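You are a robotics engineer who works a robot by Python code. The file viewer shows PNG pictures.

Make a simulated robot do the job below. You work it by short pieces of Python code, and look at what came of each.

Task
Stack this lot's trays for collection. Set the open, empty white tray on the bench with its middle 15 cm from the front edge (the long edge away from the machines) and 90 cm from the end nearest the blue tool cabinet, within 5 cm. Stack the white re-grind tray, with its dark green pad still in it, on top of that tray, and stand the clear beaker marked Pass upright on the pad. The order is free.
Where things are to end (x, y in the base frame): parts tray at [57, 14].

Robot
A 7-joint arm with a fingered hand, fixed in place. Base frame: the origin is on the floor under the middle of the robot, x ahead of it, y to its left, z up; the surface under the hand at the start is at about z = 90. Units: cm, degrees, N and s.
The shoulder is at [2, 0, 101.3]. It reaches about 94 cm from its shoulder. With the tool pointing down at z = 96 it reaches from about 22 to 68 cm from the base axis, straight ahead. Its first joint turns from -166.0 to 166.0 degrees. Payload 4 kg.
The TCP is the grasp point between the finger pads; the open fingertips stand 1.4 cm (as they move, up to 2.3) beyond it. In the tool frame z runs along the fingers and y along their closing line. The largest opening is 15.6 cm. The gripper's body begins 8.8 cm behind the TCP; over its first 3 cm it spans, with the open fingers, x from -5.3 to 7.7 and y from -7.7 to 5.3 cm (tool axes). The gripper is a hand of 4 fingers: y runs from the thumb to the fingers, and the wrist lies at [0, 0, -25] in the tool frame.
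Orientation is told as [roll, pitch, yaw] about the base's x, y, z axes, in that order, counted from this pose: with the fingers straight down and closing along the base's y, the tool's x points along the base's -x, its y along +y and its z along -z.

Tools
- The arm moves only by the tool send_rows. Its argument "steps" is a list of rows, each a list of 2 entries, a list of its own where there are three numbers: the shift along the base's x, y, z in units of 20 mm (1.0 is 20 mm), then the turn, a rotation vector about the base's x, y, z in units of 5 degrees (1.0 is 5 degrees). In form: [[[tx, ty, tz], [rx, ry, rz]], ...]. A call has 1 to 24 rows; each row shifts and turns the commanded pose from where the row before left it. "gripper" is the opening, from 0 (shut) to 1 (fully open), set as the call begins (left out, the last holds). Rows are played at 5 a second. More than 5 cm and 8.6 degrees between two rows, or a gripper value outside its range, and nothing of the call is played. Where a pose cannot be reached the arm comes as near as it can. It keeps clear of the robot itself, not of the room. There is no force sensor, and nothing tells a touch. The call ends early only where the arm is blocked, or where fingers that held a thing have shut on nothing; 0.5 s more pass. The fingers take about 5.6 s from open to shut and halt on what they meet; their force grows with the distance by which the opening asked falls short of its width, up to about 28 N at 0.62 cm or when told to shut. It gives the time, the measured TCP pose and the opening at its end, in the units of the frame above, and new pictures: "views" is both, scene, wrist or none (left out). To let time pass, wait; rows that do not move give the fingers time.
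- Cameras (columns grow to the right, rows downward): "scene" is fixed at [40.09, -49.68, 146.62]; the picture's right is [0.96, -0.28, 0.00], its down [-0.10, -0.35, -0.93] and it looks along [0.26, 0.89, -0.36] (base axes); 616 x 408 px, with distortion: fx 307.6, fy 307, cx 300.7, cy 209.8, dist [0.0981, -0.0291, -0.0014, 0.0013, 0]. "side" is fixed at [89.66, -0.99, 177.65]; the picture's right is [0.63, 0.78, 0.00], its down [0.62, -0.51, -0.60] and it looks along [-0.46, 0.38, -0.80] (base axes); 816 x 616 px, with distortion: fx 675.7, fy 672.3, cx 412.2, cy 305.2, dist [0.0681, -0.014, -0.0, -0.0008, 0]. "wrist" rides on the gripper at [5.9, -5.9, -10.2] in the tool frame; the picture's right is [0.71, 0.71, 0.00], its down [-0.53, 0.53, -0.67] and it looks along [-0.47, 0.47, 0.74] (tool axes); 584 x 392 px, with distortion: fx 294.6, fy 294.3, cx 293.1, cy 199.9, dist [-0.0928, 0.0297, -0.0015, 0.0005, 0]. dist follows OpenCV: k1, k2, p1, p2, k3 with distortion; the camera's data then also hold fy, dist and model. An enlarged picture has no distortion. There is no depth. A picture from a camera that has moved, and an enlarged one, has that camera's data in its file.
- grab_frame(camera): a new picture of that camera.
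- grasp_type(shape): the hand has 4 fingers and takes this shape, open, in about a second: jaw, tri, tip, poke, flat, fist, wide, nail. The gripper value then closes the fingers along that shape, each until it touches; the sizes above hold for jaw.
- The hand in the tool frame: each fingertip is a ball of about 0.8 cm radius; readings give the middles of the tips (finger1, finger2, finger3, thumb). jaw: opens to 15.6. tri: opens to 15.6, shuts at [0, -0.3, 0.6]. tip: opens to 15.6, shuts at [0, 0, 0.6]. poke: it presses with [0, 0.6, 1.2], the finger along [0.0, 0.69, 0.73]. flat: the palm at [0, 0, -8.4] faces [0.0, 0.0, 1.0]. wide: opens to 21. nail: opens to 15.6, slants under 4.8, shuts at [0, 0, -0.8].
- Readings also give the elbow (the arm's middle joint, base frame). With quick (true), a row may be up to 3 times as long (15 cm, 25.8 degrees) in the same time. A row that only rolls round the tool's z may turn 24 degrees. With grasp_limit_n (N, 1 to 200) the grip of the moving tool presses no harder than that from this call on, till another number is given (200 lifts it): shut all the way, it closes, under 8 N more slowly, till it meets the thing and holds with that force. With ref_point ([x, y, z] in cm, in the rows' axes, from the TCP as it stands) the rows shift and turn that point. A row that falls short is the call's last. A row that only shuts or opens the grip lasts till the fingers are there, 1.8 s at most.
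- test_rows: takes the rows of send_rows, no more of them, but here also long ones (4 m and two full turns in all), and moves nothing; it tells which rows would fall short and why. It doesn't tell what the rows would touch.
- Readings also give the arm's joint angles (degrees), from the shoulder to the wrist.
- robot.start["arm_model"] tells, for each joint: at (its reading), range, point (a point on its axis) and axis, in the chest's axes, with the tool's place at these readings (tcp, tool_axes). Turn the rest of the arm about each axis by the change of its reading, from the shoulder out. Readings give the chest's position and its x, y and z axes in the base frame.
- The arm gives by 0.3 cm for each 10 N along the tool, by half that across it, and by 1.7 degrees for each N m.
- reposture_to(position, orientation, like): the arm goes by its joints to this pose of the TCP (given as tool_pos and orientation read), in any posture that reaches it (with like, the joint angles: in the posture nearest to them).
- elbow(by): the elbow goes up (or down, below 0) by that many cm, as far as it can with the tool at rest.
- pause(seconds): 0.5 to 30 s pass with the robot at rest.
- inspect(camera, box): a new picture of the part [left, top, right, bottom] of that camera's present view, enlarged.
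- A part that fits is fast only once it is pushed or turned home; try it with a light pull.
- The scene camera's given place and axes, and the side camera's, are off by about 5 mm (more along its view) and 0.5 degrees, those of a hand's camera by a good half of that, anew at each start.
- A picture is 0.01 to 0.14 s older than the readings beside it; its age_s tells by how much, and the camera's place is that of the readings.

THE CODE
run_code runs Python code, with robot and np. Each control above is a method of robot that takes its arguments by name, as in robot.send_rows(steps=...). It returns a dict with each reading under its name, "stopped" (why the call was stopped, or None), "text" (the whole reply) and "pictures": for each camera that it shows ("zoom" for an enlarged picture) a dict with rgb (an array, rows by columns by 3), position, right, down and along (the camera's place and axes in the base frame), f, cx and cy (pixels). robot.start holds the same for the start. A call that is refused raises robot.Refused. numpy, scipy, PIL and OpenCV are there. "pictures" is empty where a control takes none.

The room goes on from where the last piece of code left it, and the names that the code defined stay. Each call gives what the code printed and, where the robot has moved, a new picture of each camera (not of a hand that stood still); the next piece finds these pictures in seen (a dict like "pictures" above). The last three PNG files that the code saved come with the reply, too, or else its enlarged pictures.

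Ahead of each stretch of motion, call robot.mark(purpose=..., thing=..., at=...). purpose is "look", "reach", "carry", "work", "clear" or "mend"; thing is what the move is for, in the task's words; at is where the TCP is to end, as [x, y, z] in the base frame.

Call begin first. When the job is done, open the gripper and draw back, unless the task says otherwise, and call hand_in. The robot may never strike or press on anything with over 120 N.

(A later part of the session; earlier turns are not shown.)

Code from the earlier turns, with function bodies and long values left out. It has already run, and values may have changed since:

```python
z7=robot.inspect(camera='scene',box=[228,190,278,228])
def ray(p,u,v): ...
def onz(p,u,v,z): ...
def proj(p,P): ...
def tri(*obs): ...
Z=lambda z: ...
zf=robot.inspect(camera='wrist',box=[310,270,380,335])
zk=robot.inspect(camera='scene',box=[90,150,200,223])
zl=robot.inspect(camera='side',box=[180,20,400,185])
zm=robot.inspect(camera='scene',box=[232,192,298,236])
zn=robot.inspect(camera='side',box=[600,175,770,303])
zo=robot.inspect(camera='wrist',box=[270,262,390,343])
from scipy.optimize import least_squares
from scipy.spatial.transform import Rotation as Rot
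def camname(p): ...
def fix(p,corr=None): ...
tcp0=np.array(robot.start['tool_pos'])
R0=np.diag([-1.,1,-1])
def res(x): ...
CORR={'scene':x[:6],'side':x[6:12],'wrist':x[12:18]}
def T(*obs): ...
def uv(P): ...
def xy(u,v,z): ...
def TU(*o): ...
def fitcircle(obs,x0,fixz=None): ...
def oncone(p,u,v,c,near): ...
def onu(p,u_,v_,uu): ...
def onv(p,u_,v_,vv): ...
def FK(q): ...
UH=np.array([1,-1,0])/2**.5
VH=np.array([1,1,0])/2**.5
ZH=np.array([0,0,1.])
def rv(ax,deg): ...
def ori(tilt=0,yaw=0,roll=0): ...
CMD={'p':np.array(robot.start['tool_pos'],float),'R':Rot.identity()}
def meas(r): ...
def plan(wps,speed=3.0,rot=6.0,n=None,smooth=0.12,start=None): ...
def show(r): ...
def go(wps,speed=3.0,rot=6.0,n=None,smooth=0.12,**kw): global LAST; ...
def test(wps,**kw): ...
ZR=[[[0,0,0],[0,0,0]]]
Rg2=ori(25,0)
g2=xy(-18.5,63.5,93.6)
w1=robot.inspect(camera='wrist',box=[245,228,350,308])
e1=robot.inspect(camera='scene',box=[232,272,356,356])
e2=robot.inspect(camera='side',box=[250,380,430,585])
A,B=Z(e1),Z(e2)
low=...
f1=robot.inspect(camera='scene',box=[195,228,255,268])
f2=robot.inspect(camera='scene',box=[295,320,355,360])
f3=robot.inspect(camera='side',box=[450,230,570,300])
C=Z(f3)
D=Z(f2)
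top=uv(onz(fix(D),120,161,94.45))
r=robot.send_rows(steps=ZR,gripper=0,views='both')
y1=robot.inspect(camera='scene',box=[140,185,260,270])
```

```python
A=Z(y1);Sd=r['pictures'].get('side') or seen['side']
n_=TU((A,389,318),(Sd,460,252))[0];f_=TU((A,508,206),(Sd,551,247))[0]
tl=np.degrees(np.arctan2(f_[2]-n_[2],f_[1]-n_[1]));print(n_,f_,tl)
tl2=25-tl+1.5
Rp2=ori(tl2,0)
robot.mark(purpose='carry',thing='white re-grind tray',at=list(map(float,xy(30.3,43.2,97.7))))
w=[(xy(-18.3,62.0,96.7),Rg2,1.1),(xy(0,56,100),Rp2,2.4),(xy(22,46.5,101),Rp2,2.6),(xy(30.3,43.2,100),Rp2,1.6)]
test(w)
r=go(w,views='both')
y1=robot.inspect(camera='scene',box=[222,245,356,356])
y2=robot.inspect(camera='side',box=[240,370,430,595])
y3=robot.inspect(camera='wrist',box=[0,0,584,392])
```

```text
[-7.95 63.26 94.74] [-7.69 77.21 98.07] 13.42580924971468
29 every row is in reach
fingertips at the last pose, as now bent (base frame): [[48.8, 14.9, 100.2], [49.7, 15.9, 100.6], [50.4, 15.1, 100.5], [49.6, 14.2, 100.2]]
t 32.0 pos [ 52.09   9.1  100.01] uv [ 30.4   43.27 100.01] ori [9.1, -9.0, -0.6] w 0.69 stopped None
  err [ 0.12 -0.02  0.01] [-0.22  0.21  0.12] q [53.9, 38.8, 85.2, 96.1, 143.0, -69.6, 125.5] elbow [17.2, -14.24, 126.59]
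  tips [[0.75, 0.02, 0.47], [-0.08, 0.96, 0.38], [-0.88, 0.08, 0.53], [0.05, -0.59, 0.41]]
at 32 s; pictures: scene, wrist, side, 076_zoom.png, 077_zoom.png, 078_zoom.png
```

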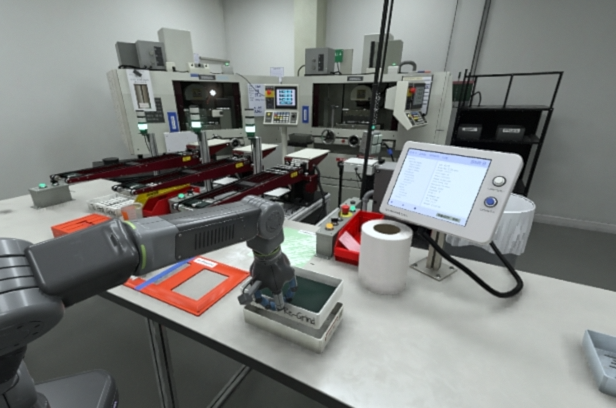

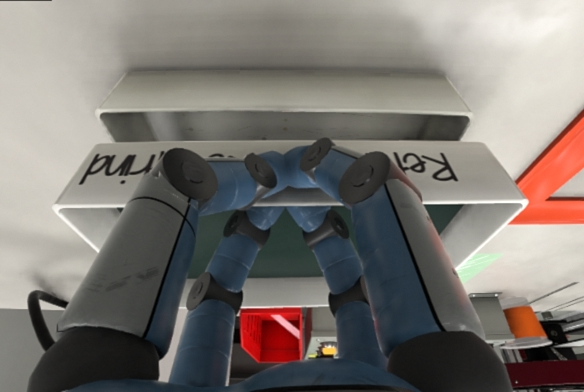

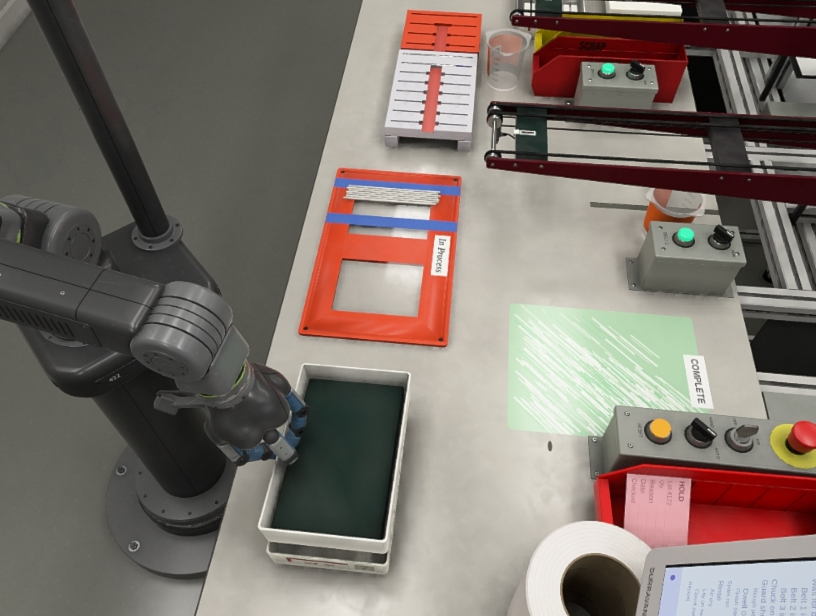

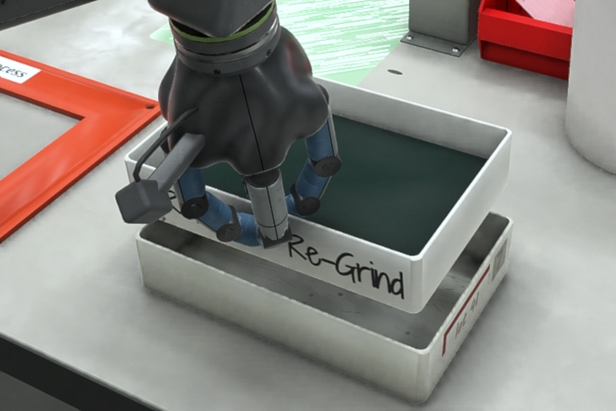

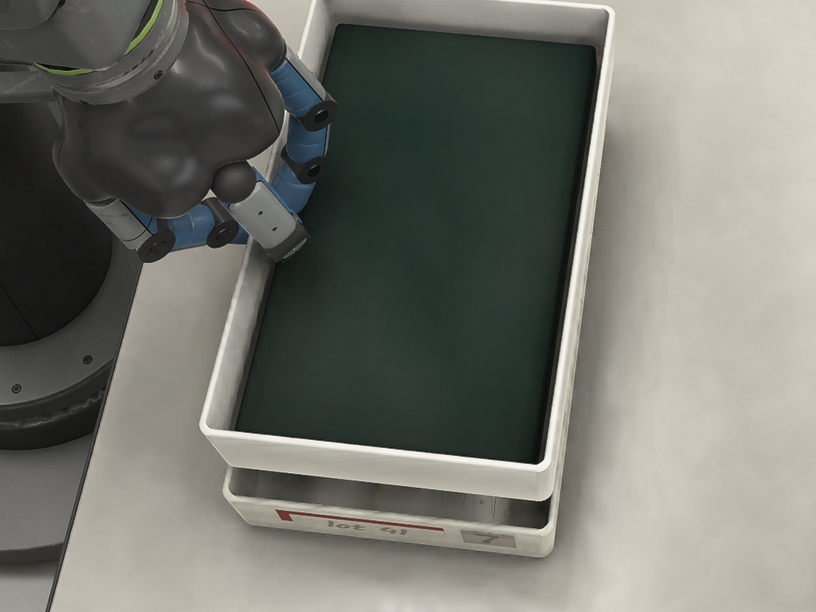

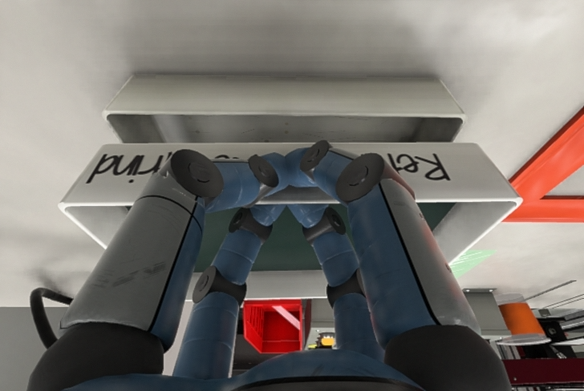

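```python
A,B,W=Z(y1),Z(y2),Z(y3)
print('upper rim')
print(TU((A,124,157),(W,523,200)))
print(TU((A,416,260),(B,201,428),(W,58,205)))
print(TU((A,511,130),(B,549,469)))
print('lower rim')
print(TU((A,136,236),(W,466,115)))
print(TU((A,425,352),(B,224,492),(W,103,113)))
print(TU((A,513,220),(B,553,533)))
k1=robot.inspect(camera='scene',box=[296,272,356,356])
k2=robot.inspect(camera='side',box=[250,490,400,590])
k3=robot.inspect(camera='side',box=[280,350,420,450])
```

```text
upper rim
(array([ 18.03,  44.22, 100.04]), array([ 44.02,  18.52, 100.04]), [0.08, 0.08])
(array([ 40.6 ,  43.01, 101.27]), array([ 59.12,   1.71, 101.27]), [0.09, 0.14, 0.13])
(array([ 40.78,  57.62, 101.53]), array([ 69.58,  11.91, 101.53]), [0.05, 0.05])
lower rim
(array([19.78, 42.86, 94.98]), array([44.29, 16.32, 94.98]), [0.13, 0.13])
(array([41.27, 43.03, 94.71]), array([59.61,  1.25, 94.71]), [0.06, 0.11, 0.09])
(array([41.29, 57.64, 94.26]), array([69.95, 11.56, 94.26]), [0.03, 0.03])
at 32 s; pictures: 080_zoom.png, 081_zoom.png, 082_zoom.png
```

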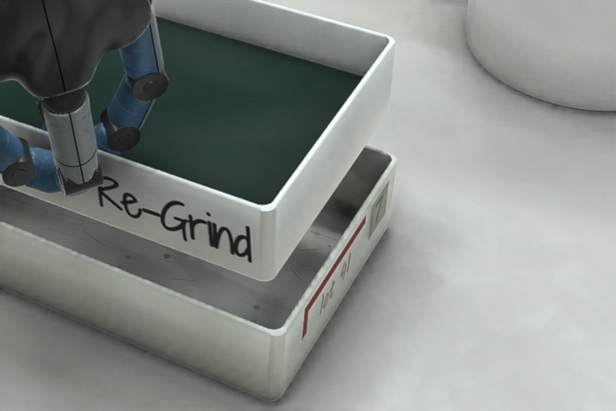

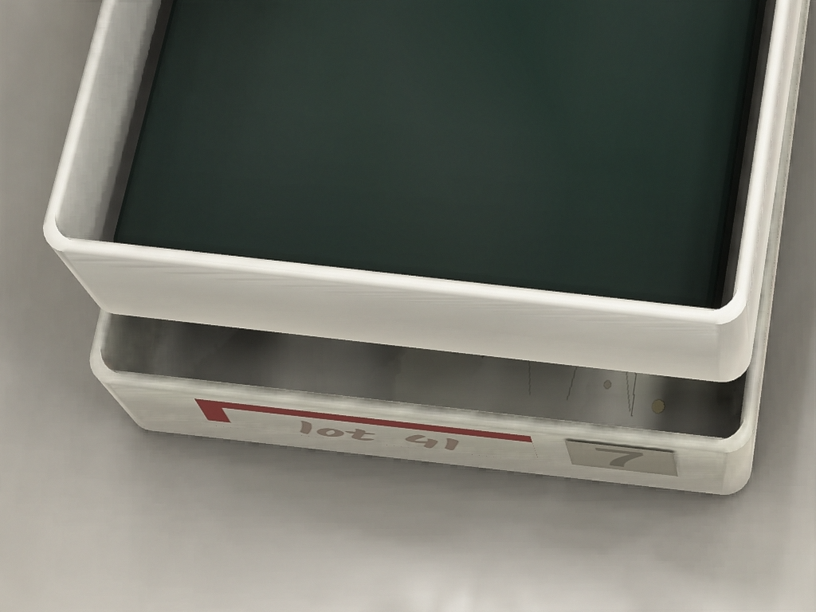

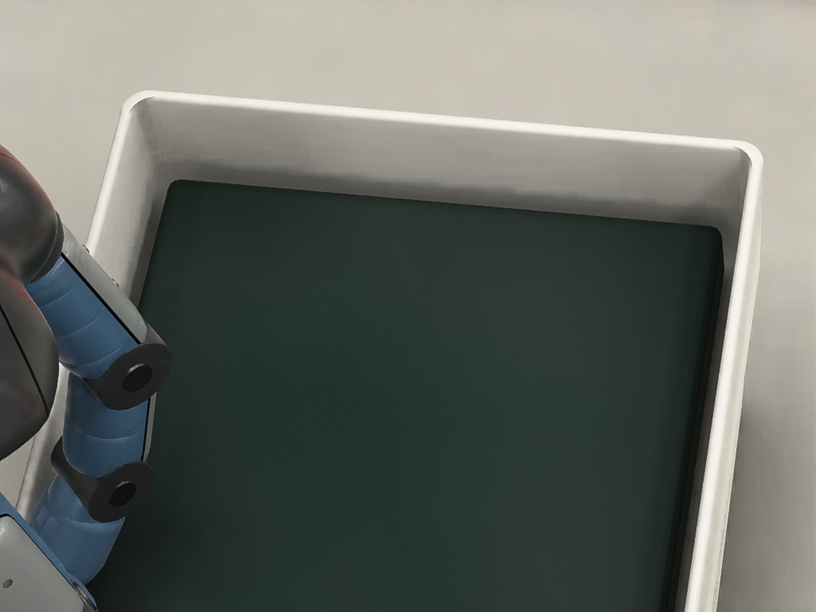

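```python
k4=robot.inspect(camera='wrist',box=[20,55,260,225])
k5=robot.inspect(camera='wrist',box=[320,55,560,225])
```

```text
at 32 s; pictures: 083_zoom.png, 084_zoom.png
```

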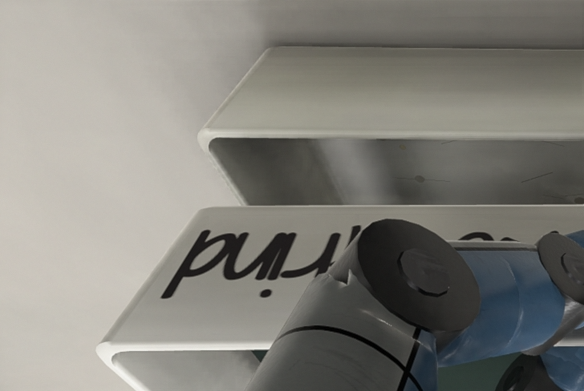

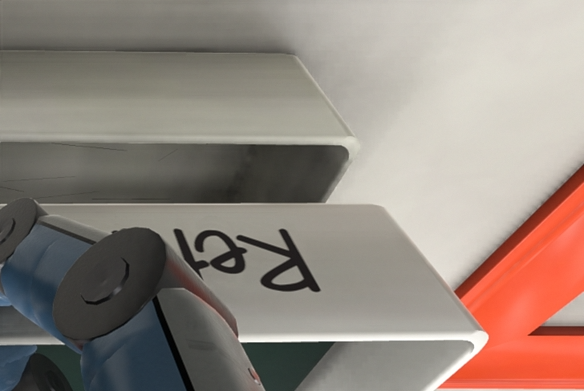

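```python
RB=np.stack([UH,VH,ZH],1)
def corner(x,dim,su,sv,top):
    loc=np.array([su*dim[0],sv*dim[1],dim[2]*top])
    return RB@(x[:3]+Rot.from_rotvec(np.radians(x[3:6])).apply(loc))
K1,K2,K3,K4,K5=map(Z,(k1,k2,k3,k4,k5))
up=[(A,124,157,-1,-1,1),(K3,130,96,-1,-1,1),(K5,487,335,-1,-1,1),(K1,268,210,1,-1,1),(K2,50,243,1,-1,1),(K4,97,347,1,-1,1),(K1,394,38,1,1,1),(K2,739,317,1,1,1),(K3,758,146,-1,1,1),(K1,268,281,1,-1,0),(K2,104,308,1,-1,0),(K4,199,210,1,-1,0),(K2,741,376,1,1,0),(K5,384,207,-1,-1,0)]
lo=[(A,136,236,-1,-1,1),(Z(e2),301,32,-1,-1,1),(K5,358,141,-1,-1,1),(K1,279,335,1,-1,1),(K2,95,372,1,-1,1),(K4,199,132,1,-1,1),(K1,396,157,1,1,1),(K2,746,446,1,1,1),(Z(e2),611,59,-1,1,1),(K1,277,401,1,-1,0),(K2,141,427,1,-1,0),(K4,268,48,1,-1,0),(K2,742,490,1,1,0),(K5,296,56,-1,-1,0)]
def rr(x):
    out=[];c=dict(CORR);c['wrist']=CORR['wrist']+x[15:21];c['scene']=CORR['scene']+x[21:27]
    for obs,xx in((up,x[:6]),(lo,x[6:12])):
        for p,u,v,su,sv,t in obs:
            out+=list((proj(fix(p,c),corner(xx,x[12:15],su,sv,t))[0]-[u,v])/1.5)
    out+=list(x[15:21]/0.2)+list(x[21:27]/0.1)+list(x[9:11]/0.1)
    return np.array(out)
s=least_squares(rr,np.r_[30,50.4,97,0,0,0,30.3,50.4,90.4,0,0,0,11.05,7.24,4.2,np.zeros(12)])
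print(s.x[:6],s.x[6:12],s.x[12:15],s.x[15:],np.sqrt(np.mean(s.fun**2)),sep='\n')
UP,LO,DIM=s.x[:6],s.x[6:12],s.x[12:15]
```

```text
[29.81 50.76 96.92  2.92 -1.26 -0.99]
[30.25 50.39 90.17  0.15  0.26 -0.24]
[10.97  7.11  4.26]
[ 0.24  0.16  0.06  0.71  0.15  0.18  0.04  0.   -0.04 -0.02  0.01 -0.02]
2.385338471843012
at 32 s; pictures: none, as the robot has not moved
```

```python
def outline(x,dim,top,n=12):
    a_,b_,h,rad=dim;pts=[]
    for k,(su,sv) in enumerate([(1,1),(-1,1),(-1,-1),(1,-1)]):
        for t in np.linspace(0,np.pi/2,n)+k*np.pi/2:
            pts.append([su*(a_-rad)+rad*np.cos(t),sv*(b_-rad)+rad*np.sin(t),h*top])
    pts.append(pts[0])
    return (RB@(x[:3]+Rot.from_rotvec(np.radians(x[3:6])).apply(np.array(pts))).T).T
def dpoly(poly,pt):
    a_=poly[:-1];d=poly[1:]-a_;t=np.clip(((pt-a_)*d).sum(1)/np.maximum((d*d).sum(1),1e-9),0,1)
    e=pt-(a_+t[:,None]*d);i=np.argmin((e*e).sum(1))
    return np.sign(d[i,0]*e[i,1]-d[i,1]*e[i,0])*np.linalg.norm(e[i])
upE=[(K2,1,[(97,2),(45,222)]),(K2,0,[(120,313),(715,381),(752,360),(806,2)]),(K3,1,[(155,91),(740,140),(122,110),(89,238)]),
     (K1,0,[(130,233),(255,280),(285,265),(360,152)]),(K1,1,[(255,0),(385,34),(110,158),(255,208)]),(A,1,[(127,153),(160,127),(335,80)]),
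     (K4,0,[(215,207),(570,204)]),(K5,0,[(60,204),(370,204)]),(K4,1,[(99,354),(128,389)]),(K5,1,[(486,345),(446,389)])]
loE=[(K2,1,[(99,315),(90,358)]),(K2,0,[(155,431),(720,494),(752,470),(798,100)]),(Z(e2),1,[(320,30),(595,56),(296,50),(192,498)]),
     (K1,0,[(10,294),(262,400),(290,388),(385,232)]),(K1,1,[(370,146),(390,153),(10,229),(262,332)]),(Z(e1),1,[(60,173),(200,44),(220,43),(545,151)]),
     (K4,0,[(280,46),(570,50)]),(K5,0,[(20,51),(285,53)]),(K4,1,[(200,146),(240,202)]),(K5,1,[(357,153),(328,200)])]
def rr(x,usew=True):
    out=[];c=dict(CORR);c['wrist']=CORR['wrist']+x[15:21];c['scene']=CORR['scene']+x[21:27]
    for obs,xx in((upE,x[:6]),(loE,x[6:12])):
        for p,t,pts in obs:
            if not usew and camname(p)=='wrist': continue
            poly=proj(fix(p,c),outline(xx,list(x[12:15])+[0.6],t,5))
            out+=[dpoly(poly,np.array(q,float))/1.5 for q in pts]
    out+=list(x[15:21]/0.25)+list(x[21:27]/0.1)+list(x[9:11]/0.1)
    return np.array(out)
for usew in (False,True):
    s=least_squares(rr,np.r_[30,50.6,97,2,-1,0,30.3,50.4,90.4,0,0,0,11.2,7.35,4.2,np.zeros(12)],args=(usew,))
    print(s.x[:6],s.x[6:12],s.x[12:15],s.x[15:],np.sqrt(np.mean(s.fun**2)),sep='\n')
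UP,LO,DIM=s.x[:6],s.x[6:12],s.x[12:15]
```

```text
[29.7  50.61 96.94  2.34 -2.04 -1.22]
[30.2  50.27 90.37  0.05  0.02 -0.32]
[11.15  7.31  4.1 ]
[ 0.    0.   -0.    0.    0.   -0.   -0.01 -0.01 -0.01 -0.03 -0.01  0.02]
0.5932121238416677
[29.76 50.62 97.03  2.32 -1.89 -1.23]
[30.25 50.31 90.43  0.08  0.03 -0.4 ]
[11.11  7.29  4.16]
[ 0.36 -0.03  0.06  0.39 -0.1  -0.07  0.   -0.05 -0.01  0.01  0.02  0.02]
0.7689984827107246
at 32 s; pictures: none, as the robot has not moved
```

```python
def pose_of(x): return RB@x[:3],Rot.from_matrix(RB)*Rot.from_rotvec(np.radians(x[3:6]))
def tcp_for(cur,des):
    pc,Rc=pose_of(cur);pd,Rd=pose_of(des);dR=Rd*Rc.inv()
    return pd+dR.apply(CMD['p']-pc),dR*CMD['R']
des=np.r_[LO[:2],LO[2]+DIM[2]+0.65,0.3,0,LO[5]]
p_,R_=tcp_for(UP,des);print(uv(p_))
r=go([(p_,R_)],n=5,views='both')
k1=robot.inspect(camera='scene',box=[232,262,356,356])
k2=robot.inspect(camera='side',box=[250,490,400,590])
k3=robot.inspect(camera='side',box=[280,350,420,450])
```

```text
[31.   43.01 98.45]
t 33.6 pos [52.21  8.51 98.38] uv [30.9  42.94 98.38] ori [9.2, -6.5, 0.0] w 0.68 stopped None
  err [-0.12  0.01 -0.07] [-0.03 -0.06 -0.1 ] q [51.5, 41.1, 82.4, 94.5, 142.6, -71.1, 124.3] elbow [18.41, -14.65, 125.87]
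  tips [[0.75, 0.02, 0.47], [-0.11, 1.06, 0.42], [-0.88, 0.08, 0.53], [0.05, -0.59, 0.41]]
at 34 s; pictures: scene, wrist, side, 086_zoom.png, 087_zoom.png, 088_zoom.png
```

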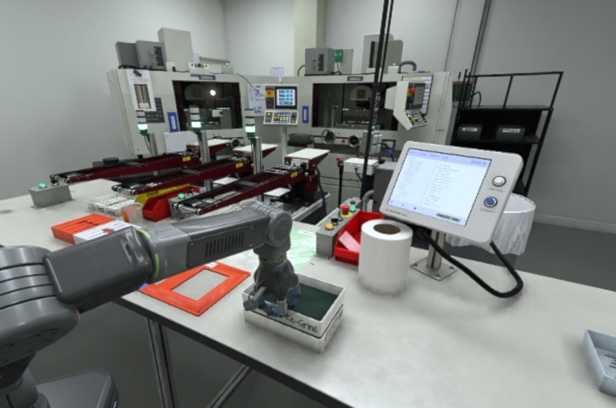

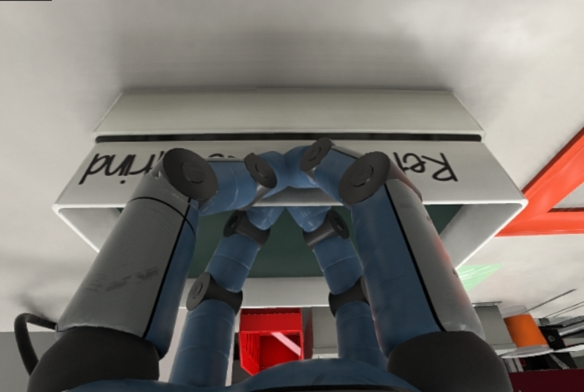

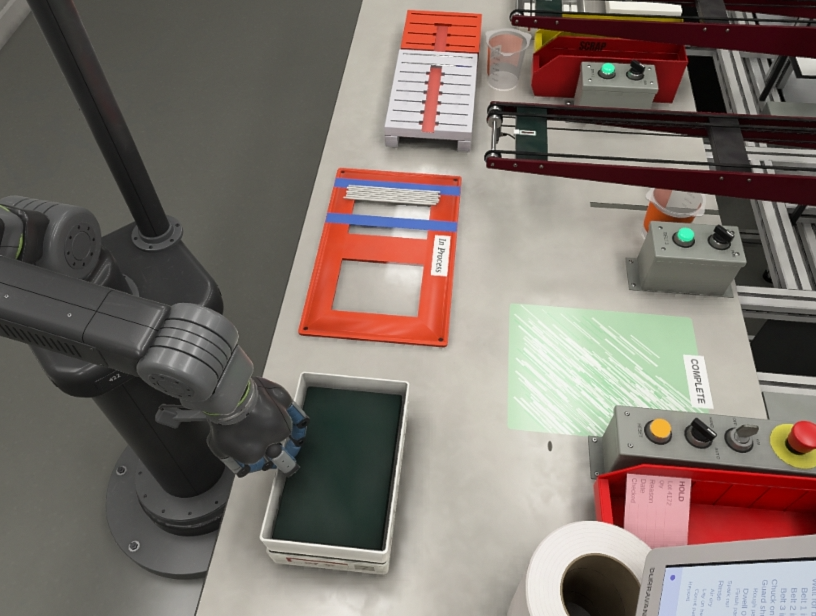

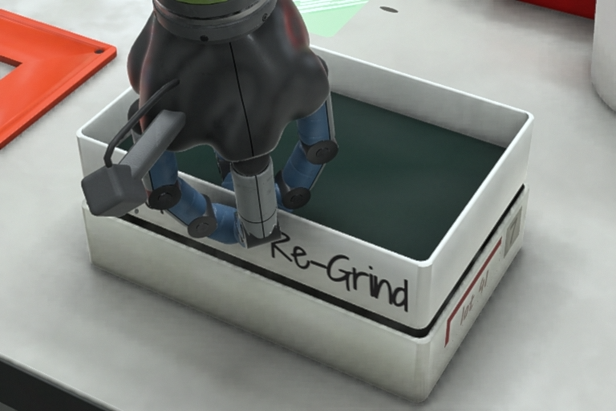

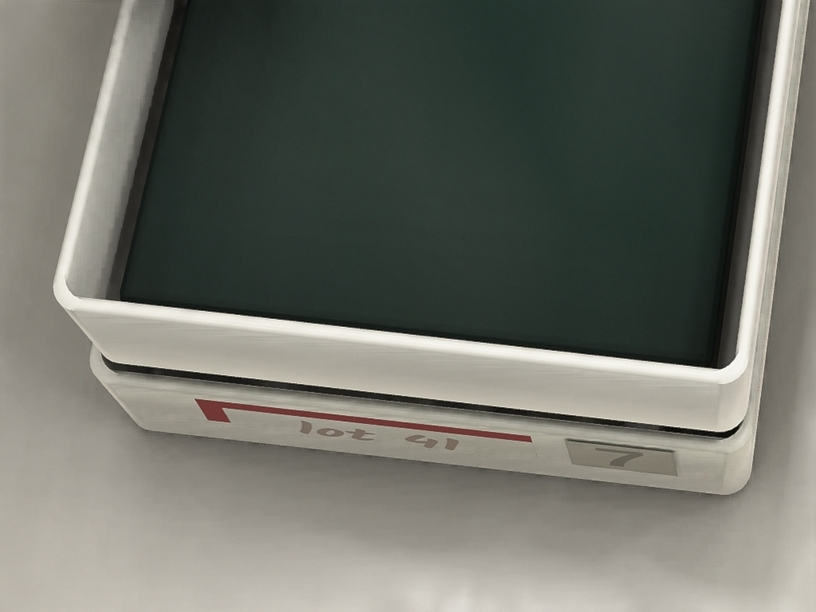

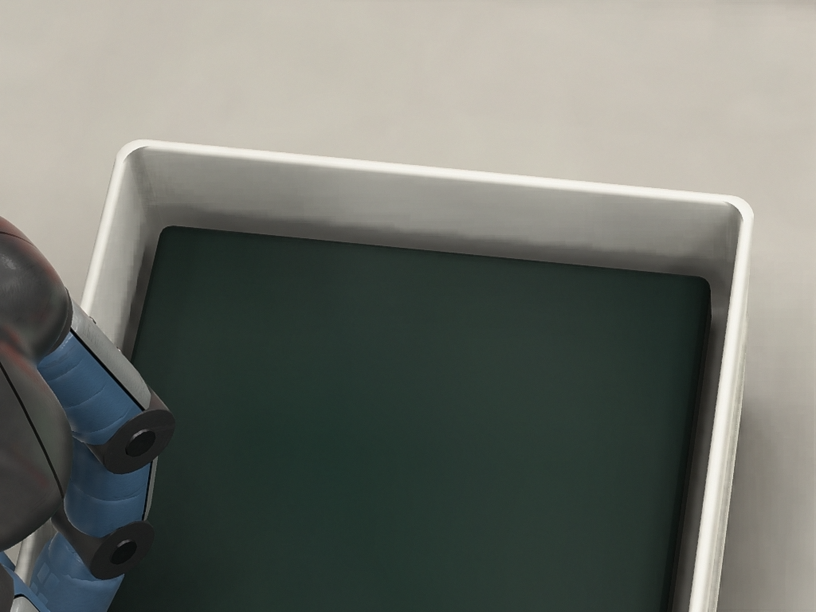

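```python
J1,J2,J3=map(Z,(k1,k2,k3))
upE=[(J2,1,[(115,2),(54,283)]),(J2,0,[(120,362),(712,431),(748,410),(801,2)]),(J3,1,[(145,139),(730,195),(116,158),(82,300)]),
     (J1,0,[(150,222),(412,328),(436,317),(522,190)]),(J1,1,[(320,47),(524,111),(80,129),(128,89)])]
s=least_squares(rr,np.r_[30.2,50.3,95.2,0,0,0,30.3,50.4,90.4,0,0,0,11.2,7.35,4.2,np.zeros(12)],args=(False,))
print(s.x[:6],s.x[6:12],s.x[12:15],np.sqrt(np.mean(s.fun**2)),sep='\n')
UP,LO,DIM=s.x[:6],s.x[6:12],s.x[12:15]
k4=robot.inspect(camera='wrist',box=[40,80,190,215])
k5=robot.inspect(camera='wrist',box=[390,80,540,215])
```

```text
[30.13 50.37 95.2   0.53 -0.19 -0.79]
[30.17 50.26 90.35  0.06  0.02 -0.3 ]
[11.16  7.3   4.08]
0.6328593816004704
at 34 s; pictures: 090_zoom.png, 091_zoom.png
```

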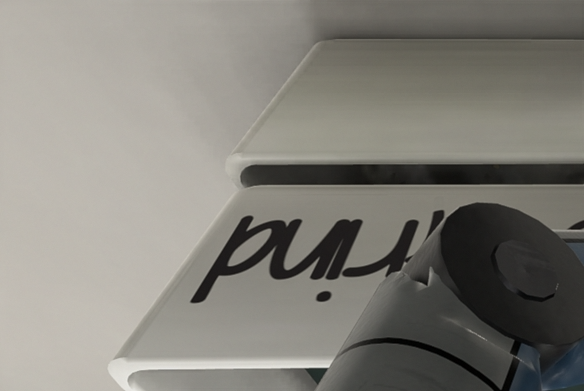

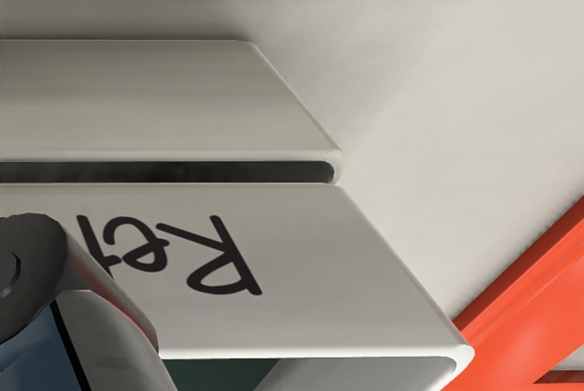

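```python
des=np.r_[UP[0]+0.06,UP[1]-0.08,UP[2]-0.5,0.1,0,UP[5]+0.3]
p_,R_=tcp_for(UP,des);print(uv(p_))
r=go([(p_,R_)],n=3,views='both')
k1=robot.inspect(camera='scene',box=[232,262,356,356])
k2=robot.inspect(camera='side',box=[250,490,400,590])
```

```text
[31.1  42.96 98.  ]
t 34.9 pos [52.42  8.39 98.16] uv [31.13 43.   98.16] ori [9.1, -5.9, 0.4] w 0.68 stopped None
  err [0.05 0.01 0.16] [ 0.03  0.1  -0.01] q [50.8, 41.7, 81.8, 93.9, 142.5, -71.7, 123.8] elbow [18.83, -14.87, 125.1]
  tips [[0.75, 0.02, 0.47], [-0.06, 1.12, 0.39], [-0.88, 0.08, 0.53], [0.05, -0.59, 0.41]]
at 35 s; pictures: scene, wrist, side, 093_zoom.png, 094_zoom.png
```

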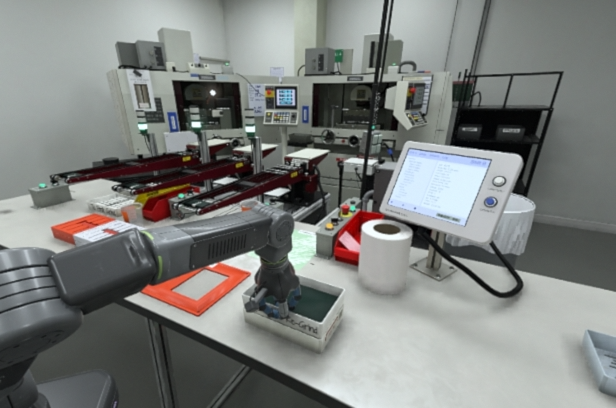

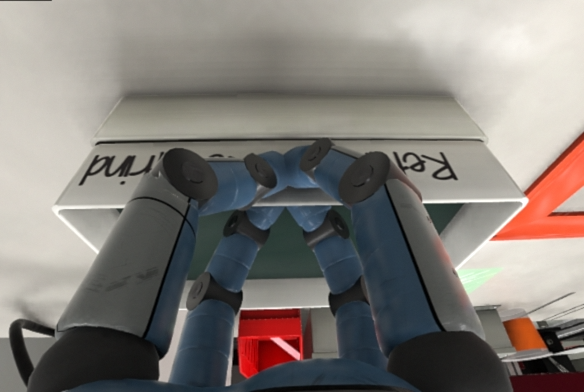

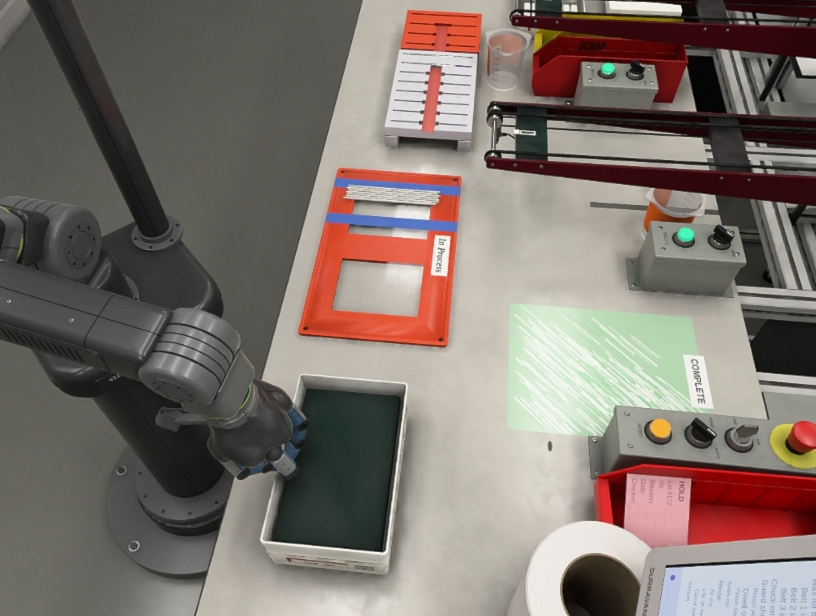

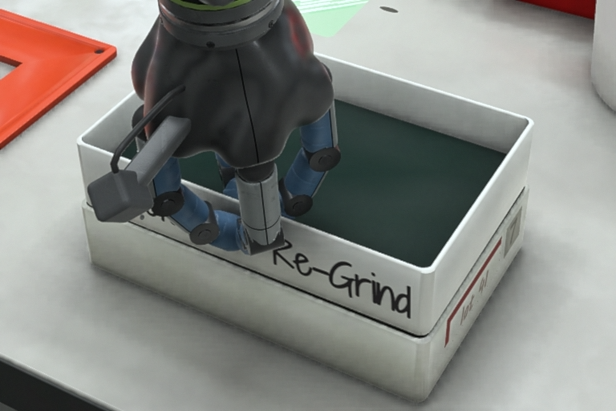

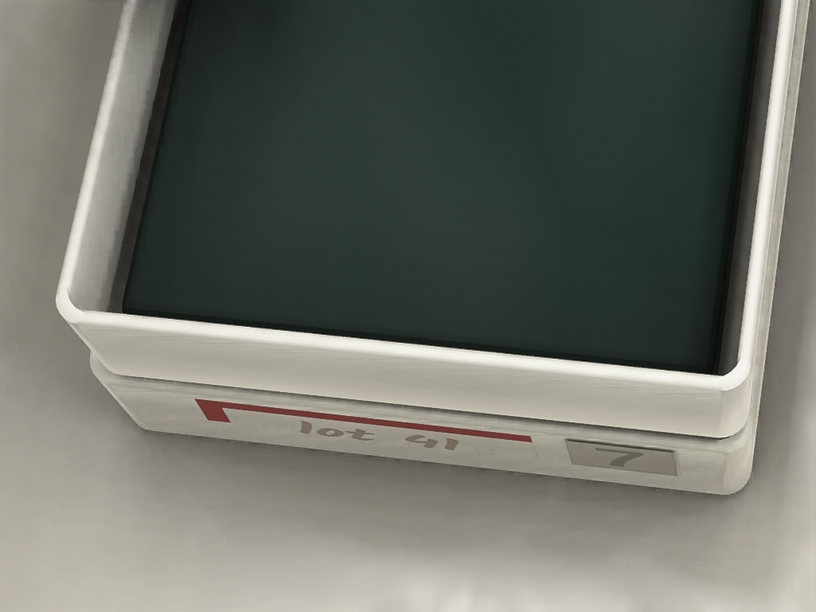

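```python
r=go([(CMD['p']+xy(-0.05,0,-0.3),CMD['R'])],n=2,views='wrist')
k1=robot.inspect(camera='scene',box=[232,262,356,356])
k2=robot.inspect(camera='side',box=[250,490,400,590])
```

```text
t 35.9 pos [52.38  8.42 98.13] uv [31.08 42.99 98.13] ori [9.2, -6.0, 0.4] w 0.73 stopped None
  err [0.04 0.   0.43] [ 0.13  0.01 -0.  ] q [51.0, 41.6, 81.9, 94.2, 142.5, -71.4, 123.8] elbow [18.62, -14.93, 124.95]
  tips [[0.75, 0.02, 0.47], [-0.06, 1.12, 0.39], [-0.88, 0.08, 0.53], [0.05, -0.59, 0.41]]
at 36 s; pictures: scene, wrist, side, 097_zoom.png, 098_zoom.png
```

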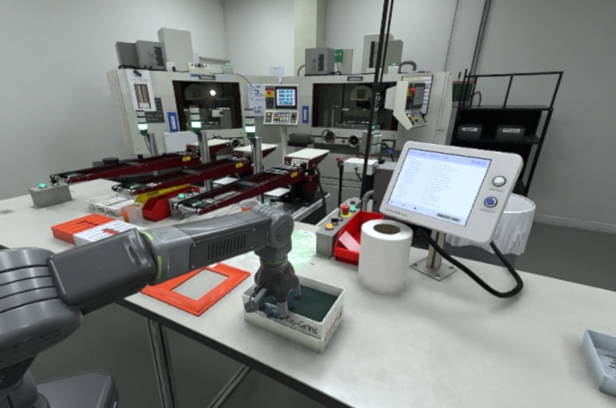

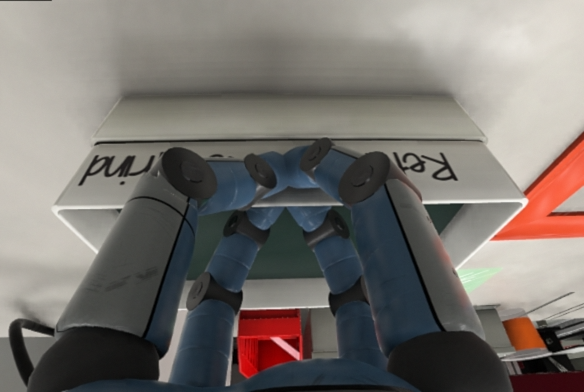

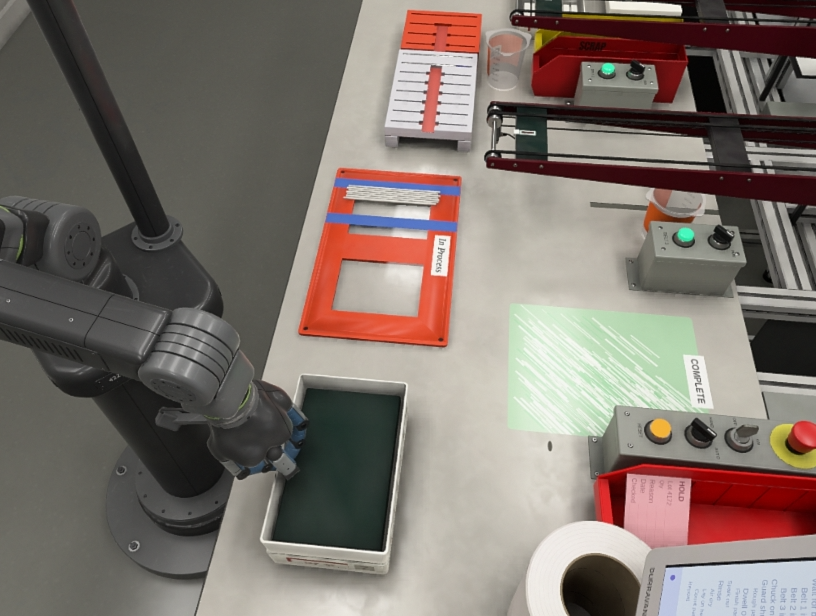

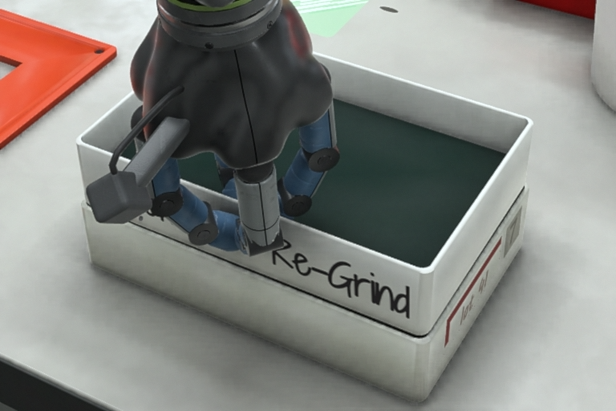

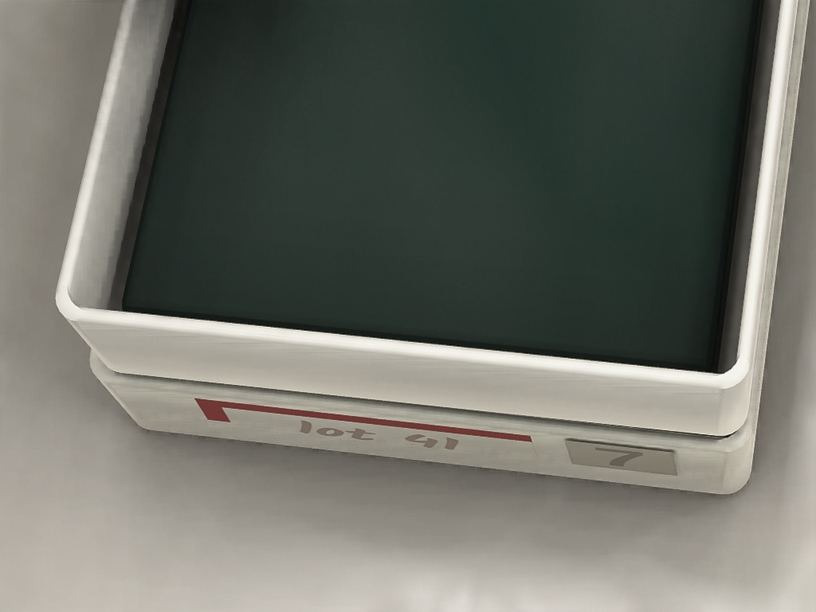

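```python
upp=CMD['p']+xy(0,-0.9,6.3)
robot.mark(purpose='clear',thing='white re-grind tray',at=list(map(float,upp)))
r=robot.send_rows(steps=[[[0,0,0.17],[0,0,0]]]+ZR*5,gripper=0.28);CMD['p']=CMD['p']+[0,0,0.34];show(r)
r=go([(upp,CMD['R'])],speed=1.8,views='both')
k1=robot.inspect(camera='scene',box=[232,262,356,356])
k2=robot.inspect(camera='side',box=[240,365,430,590])
```

```text
t 37.3 pos [52.38  8.42 98.13] uv [31.08 42.99 98.13] ori [9.2, -5.9, 0.4] w 4.36 stopped None
  err [0.04 0.   0.09] [ 0.13  0.11 -0.  ] q [51.0, 41.7, 81.9, 94.1, 142.6, -71.4, 123.8] elbow [18.62, -14.93, 124.95]
  tips [[3.1, -0.02, 0.65], [-0.03, 2.97, 0.61], [-2.93, 0.01, 0.53], [-0.07, -2.96, 0.57]]
t 39.0 pos [ 51.64   7.85 104.16] uv [ 30.96  42.07 104.16] ori [9.2, -6.0, 0.4] w 4.38 stopped None
  err [-0.06  0.07  0.16] [ 0.13  0.01 -0.  ] q [53.1, 38.3, 85.9, 88.7, 146.5, -78.6, 121.5] elbow [17.2, -14.11, 126.65]
  tips [[3.1, -0.02, 0.65], [-0.03, 2.97, 0.61], [-2.99, 0.07, 0.61], [-0.07, -2.96, 0.57]]
at 39 s; pictures: scene, wrist, side, 102_zoom.png, 103_zoom.png
```

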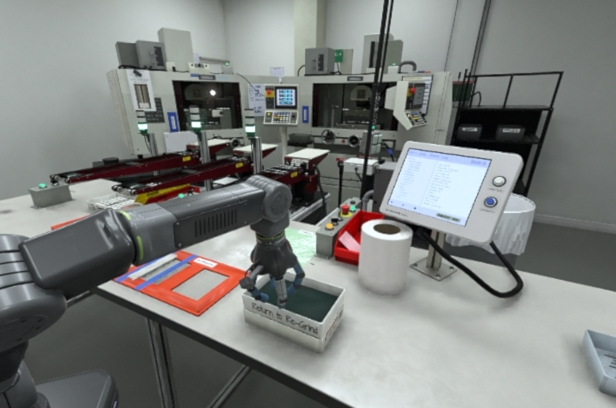

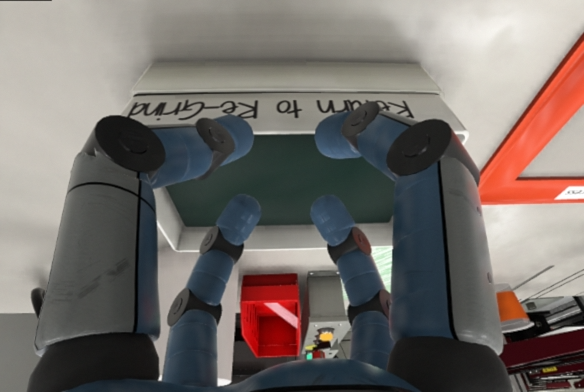

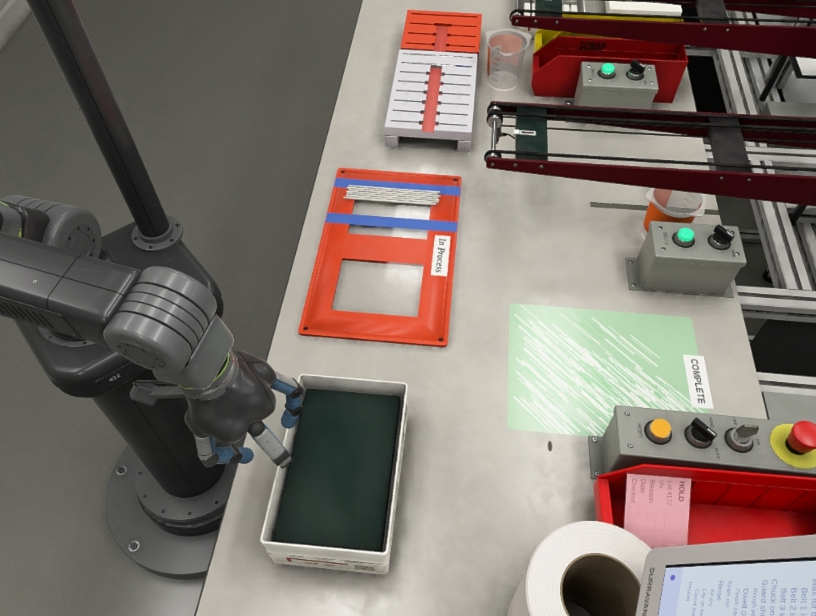

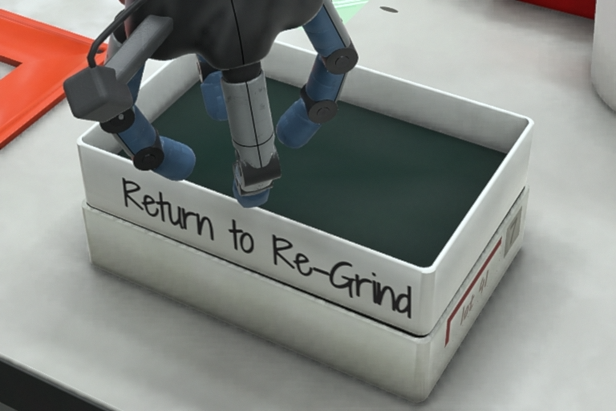

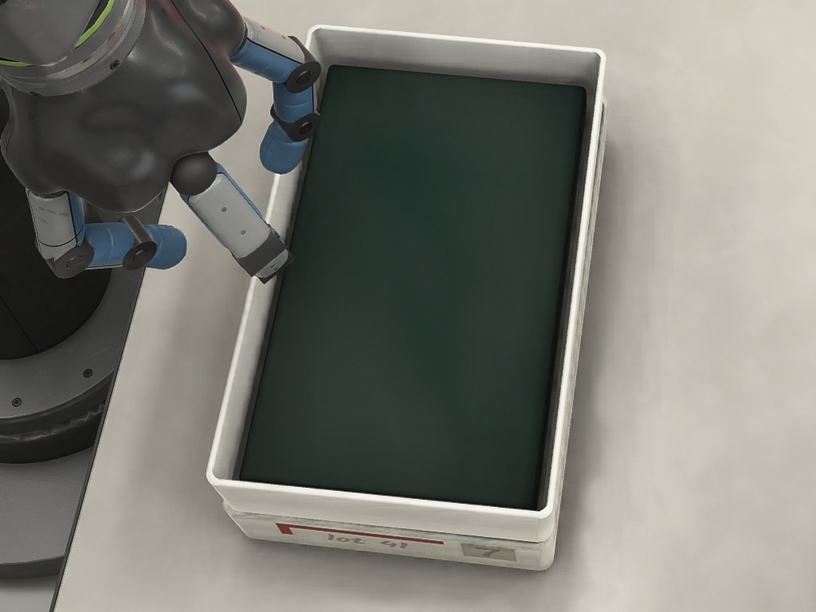

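```python
W1=Z(w1)
def circ(c,r,z,n=90):
    t=np.linspace(0,2*np.pi,n);return np.stack([c[0]+r*np.cos(t),c[1]+r*np.sin(t),np.full(n,z)],1)
# circles: base, band bottom, band top
obsB=[(W1,0,[(199,50),(240,32),(292,27),(345,33),(385,52)]),(W1,1,[(200,99),(240,90),(292,88),(345,92),(385,104)]),(W1,2,[(190,288),(292,283),(390,288)]),
(Z(z7),0,[(207,358),(240,372),(280,376),(320,370)]),(Z(z7),1,[(200,308),(230,324),(270,329),(320,322)]),(Z(z7),2,[(182,177),(220,191),(270,195),(320,189),(360,172)]),
(Z(zf),0,[(210,100),(235,72),(285,60),(330,68),(358,95)]),(Z(zf),1,[(215,131),(250,108),(295,101),(340,107)]),(Z(zf),2,[(230,260),(270,241),(305,237)])]
sil=[(W1,[(191,115),(174,285),(392,118),(407,285)]),(Z(z7),[(179,180),(197,300)]),(Z(zf),[(209,160),(213,270)]),(Z(zn),[(240,145),(219,225),(456,206),(444,227)])]
def rb(x):
    out=[];c=x[:2];zs=[90.05,x[4],x[5]]
    for p,k,pts in obsB:
        poly=proj(fix(p),circ(c,x[2]+x[3]*(zs[k]-90),zs[k]));sc=np.linalg.norm(p['position']-np.r_[c,95])/p['f']
        out+=[dpoly(poly,np.array(q,float))*sc for q in pts]
    for p,pts in sil:
        for q in pts:
            o,d=ray(fix(p),*q);ts=np.linspace(30,170,2801);P=o+ts[:,None]*d
            out.append((np.hypot(P[:,0]-c[0],P[:,1]-c[1])-(x[2]+x[3]*(P[:,2]-90))).min())
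    return np.array(out)
s=least_squares(rb,[55,82.8,3.3,0.06,92.4,98.5]);print(s.x,s.x[3]*10,np.sqrt(np.mean(s.fun**2)),uv([*s.x[:2],0]),np.hypot(s.x[0]-2,s.x[1]))
CB=s.x[:2].copy()
SH=np.array([2,0,101.31]);dh=np.r_[CB-SH[:2],0];dh/=np.linalg.norm(dh);nh=np.cross(dh,ZH)
az=np.degrees(np.arctan2(dh[1],dh[0]));print(az)
def hori(pitch,roll,yaw=0): return rv(ZH,az-45+yaw)*rv(UH,90-pitch)*rv(ZH,roll)
for roll in (90,-90):
    R=hori(6,roll);print('roll',roll,'cam',uv(R.apply(R0@[5.9,-5.9,0])))
    rows=[];p=CMD['p'];Rc=CMD['R']
    for dist,z in [(75,104),(85,95.3),(92,95),(93.5,95),(94,95),(94.1,95),(94.2,95),(94.4,95),(95,95)]:
        q=SH+dh*dist;q[2]=z
        rows.append([list((q-p)/2),list(np.degrees((R*Rc.inv()).as_rotvec())/5)]);p=q;Rc=R
    print(robot.test_rows(steps=rows)['text'])
```

```text
[54.99 82.94  3.21  0.08 92.27 98.44] 0.8224331633271066 0.09390711225802112 [-19.77  97.53   0.  ] 98.42328612457199
57.42823021824022
roll 90 cam [ 8.15  1.8  -0.  ]
would fall short: row 9 (row 9: the arm is stretched; short by 0.8 cm and 0.0 degrees; no clear posture reaches the last pose from here)
fingertips at the last pose, as now bent (base frame): [[55.1, 79.3, 92.9], [51.5, 81.5, 92.9], [51.7, 81.9, 97.1], [55.3, 79.6, 97.1]]
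roll -90 cam [-8.15 -1.8  -0.  ]
would fall short: row 1, 2, 3, 4, 5, 6, 7, 8, 9 (row 1: joint 5, 7 at its end (1 is at the shoulder); short by 22.0 cm and 40.0 degrees; no clear posture reaches the last pose from here)
fingertips at the last pose, as now bent (base frame): [[51.7, 81.9, 97.1], [55.3, 79.6, 97.1], [55.1, 79.3, 92.9], [51.5, 81.5, 92.9]]
at 39 s; pictures: scene, wrist, side
```

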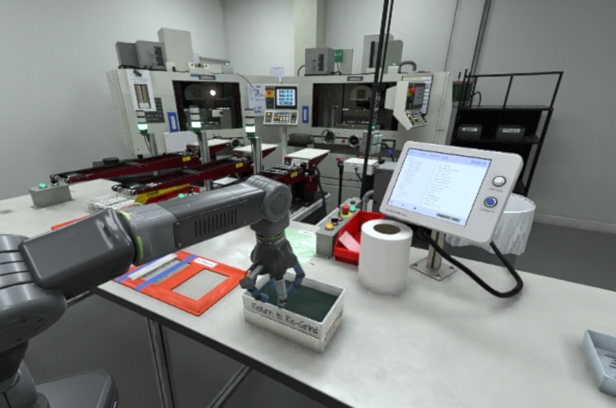

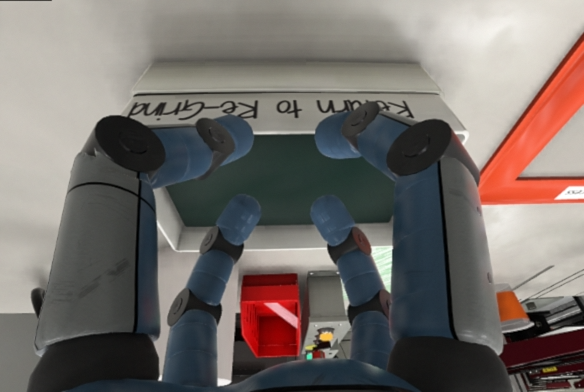

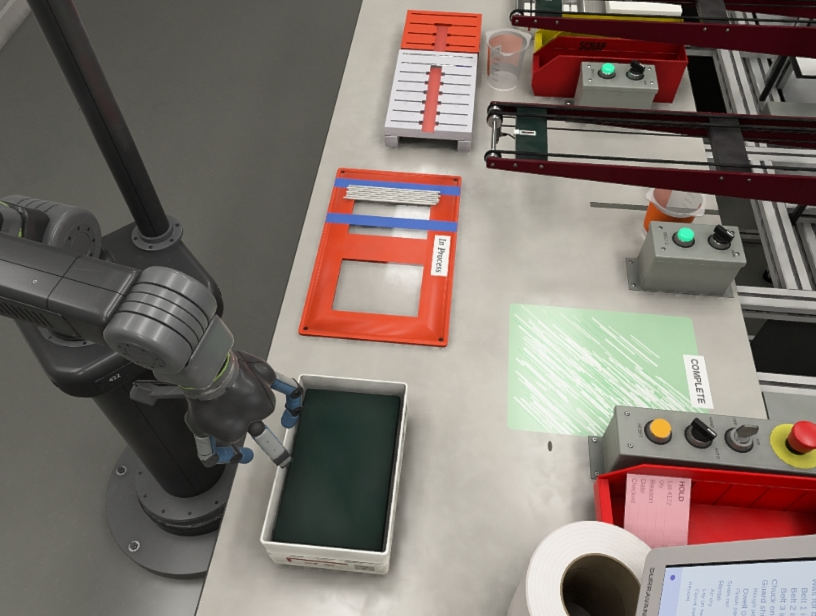

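```python
def totool(X,p,R): return R0@R.inv().apply(np.array(X)-p)
for nm,o in dict(base=[(Z(zk),397,95),(Z(zl),467,220)],PIP=[(Z(zk),472,186),(Z(zl),510,380)],DIP=[(Z(zk),508,250),(Z(zl),543,478)]).items():
    X,e=T(*o);print(nm,totool(X,tcp0,Rot.identity()),e)
def ony(p,u,v,y):
    o,d=ray(fix(p),u,v);return o+d*(y-o[1])/d[1]
def onx(p,u,v,x):
    o,d=ray(fix(p),u,v);return o+d*(x-o[0])/d[0]
print('f1',[totool(ony(Z(zk),*q,33.07-1.1),tcp0,Rot.identity()) for q in [(126,212),(116,283)]])
print('f2',[totool(onx(Z(zl),*q,24.2+1.1),tcp0,Rot.identity()) for q in [(596,202),(628,266)]])
print('th',[totool(onx(Z(zl),*q,24.2+1.1),tcp0,Rot.identity()) for q in [(248,366),(234,457)]])
print('lid',TU((Z(zm),198,165),(Z(zn),242,221),(Z(zo),272,229)),TU((Z(zm),334,196),(Z(zn),273,389),(Z(zo),112,228)),sep='\n')
print('lid left edge',[uv(onz(fix(Z(zn)),*q,99.15)) for q in [(260,220),(450,233),(645,247)]],'front',[uv(onz(fix(Z(zn)),*q,99.15)) for q in [(243,240),(270,375)]])
print('wrist lid side',onv(W1,139,330,104),onv(W1,107,265,92.7),'body',onv(W1,105,255,92.9),onv(W1,108,20,92.9))
m1=robot.inspect(camera='scene',box=[200,165,330,315])
m2=robot.inspect(camera='side',box=[80,260,330,480])
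```

```text
base [-4.36 -0.08 -8.97] [0.11, 0.11]
PIP [-6.99 -0.83 -4.75] [0.08, 0.08]
DIP [-8.16 -0.77 -1.53] [0.01, 0.01]
f1 [array([ 6.91, -1.1 , -4.73]), array([ 7.9, -1.1, -1.6])]
f2 [array([-1.1 ,  6.79, -4.99]), array([-1.1 ,  7.87, -1.88])]
th [array([-1.1 , -7.08, -4.94]), array([-1.1 , -8.32, -1.84])]
lid
(array([-13.97,  92.38,  99.14]), array([55.44, 75.2 , 99.14]), [0.09, 0.08, 0.16])
(array([-6.53, 92.57, 99.02]), array([60.84, 70.07, 99.02]), [0.17, 0.11, 0.1])
lid left edge [array([-13.99,  92.89,  99.15]), array([-14.03,  99.06,  99.15]), array([-14.04, 105.36,  99.15])] front [array([-13.02,  92.23,  99.15]), array([-7.14, 92.48, 99.15])]
wrist lid side [-14.25 104.    98.88] [-14.14  92.7   98.01] body [-14.05  92.9   97.7 ] [-13.77  92.9   90.36]
at 39 s; pictures: 108_zoom.png, 109_zoom.png
```

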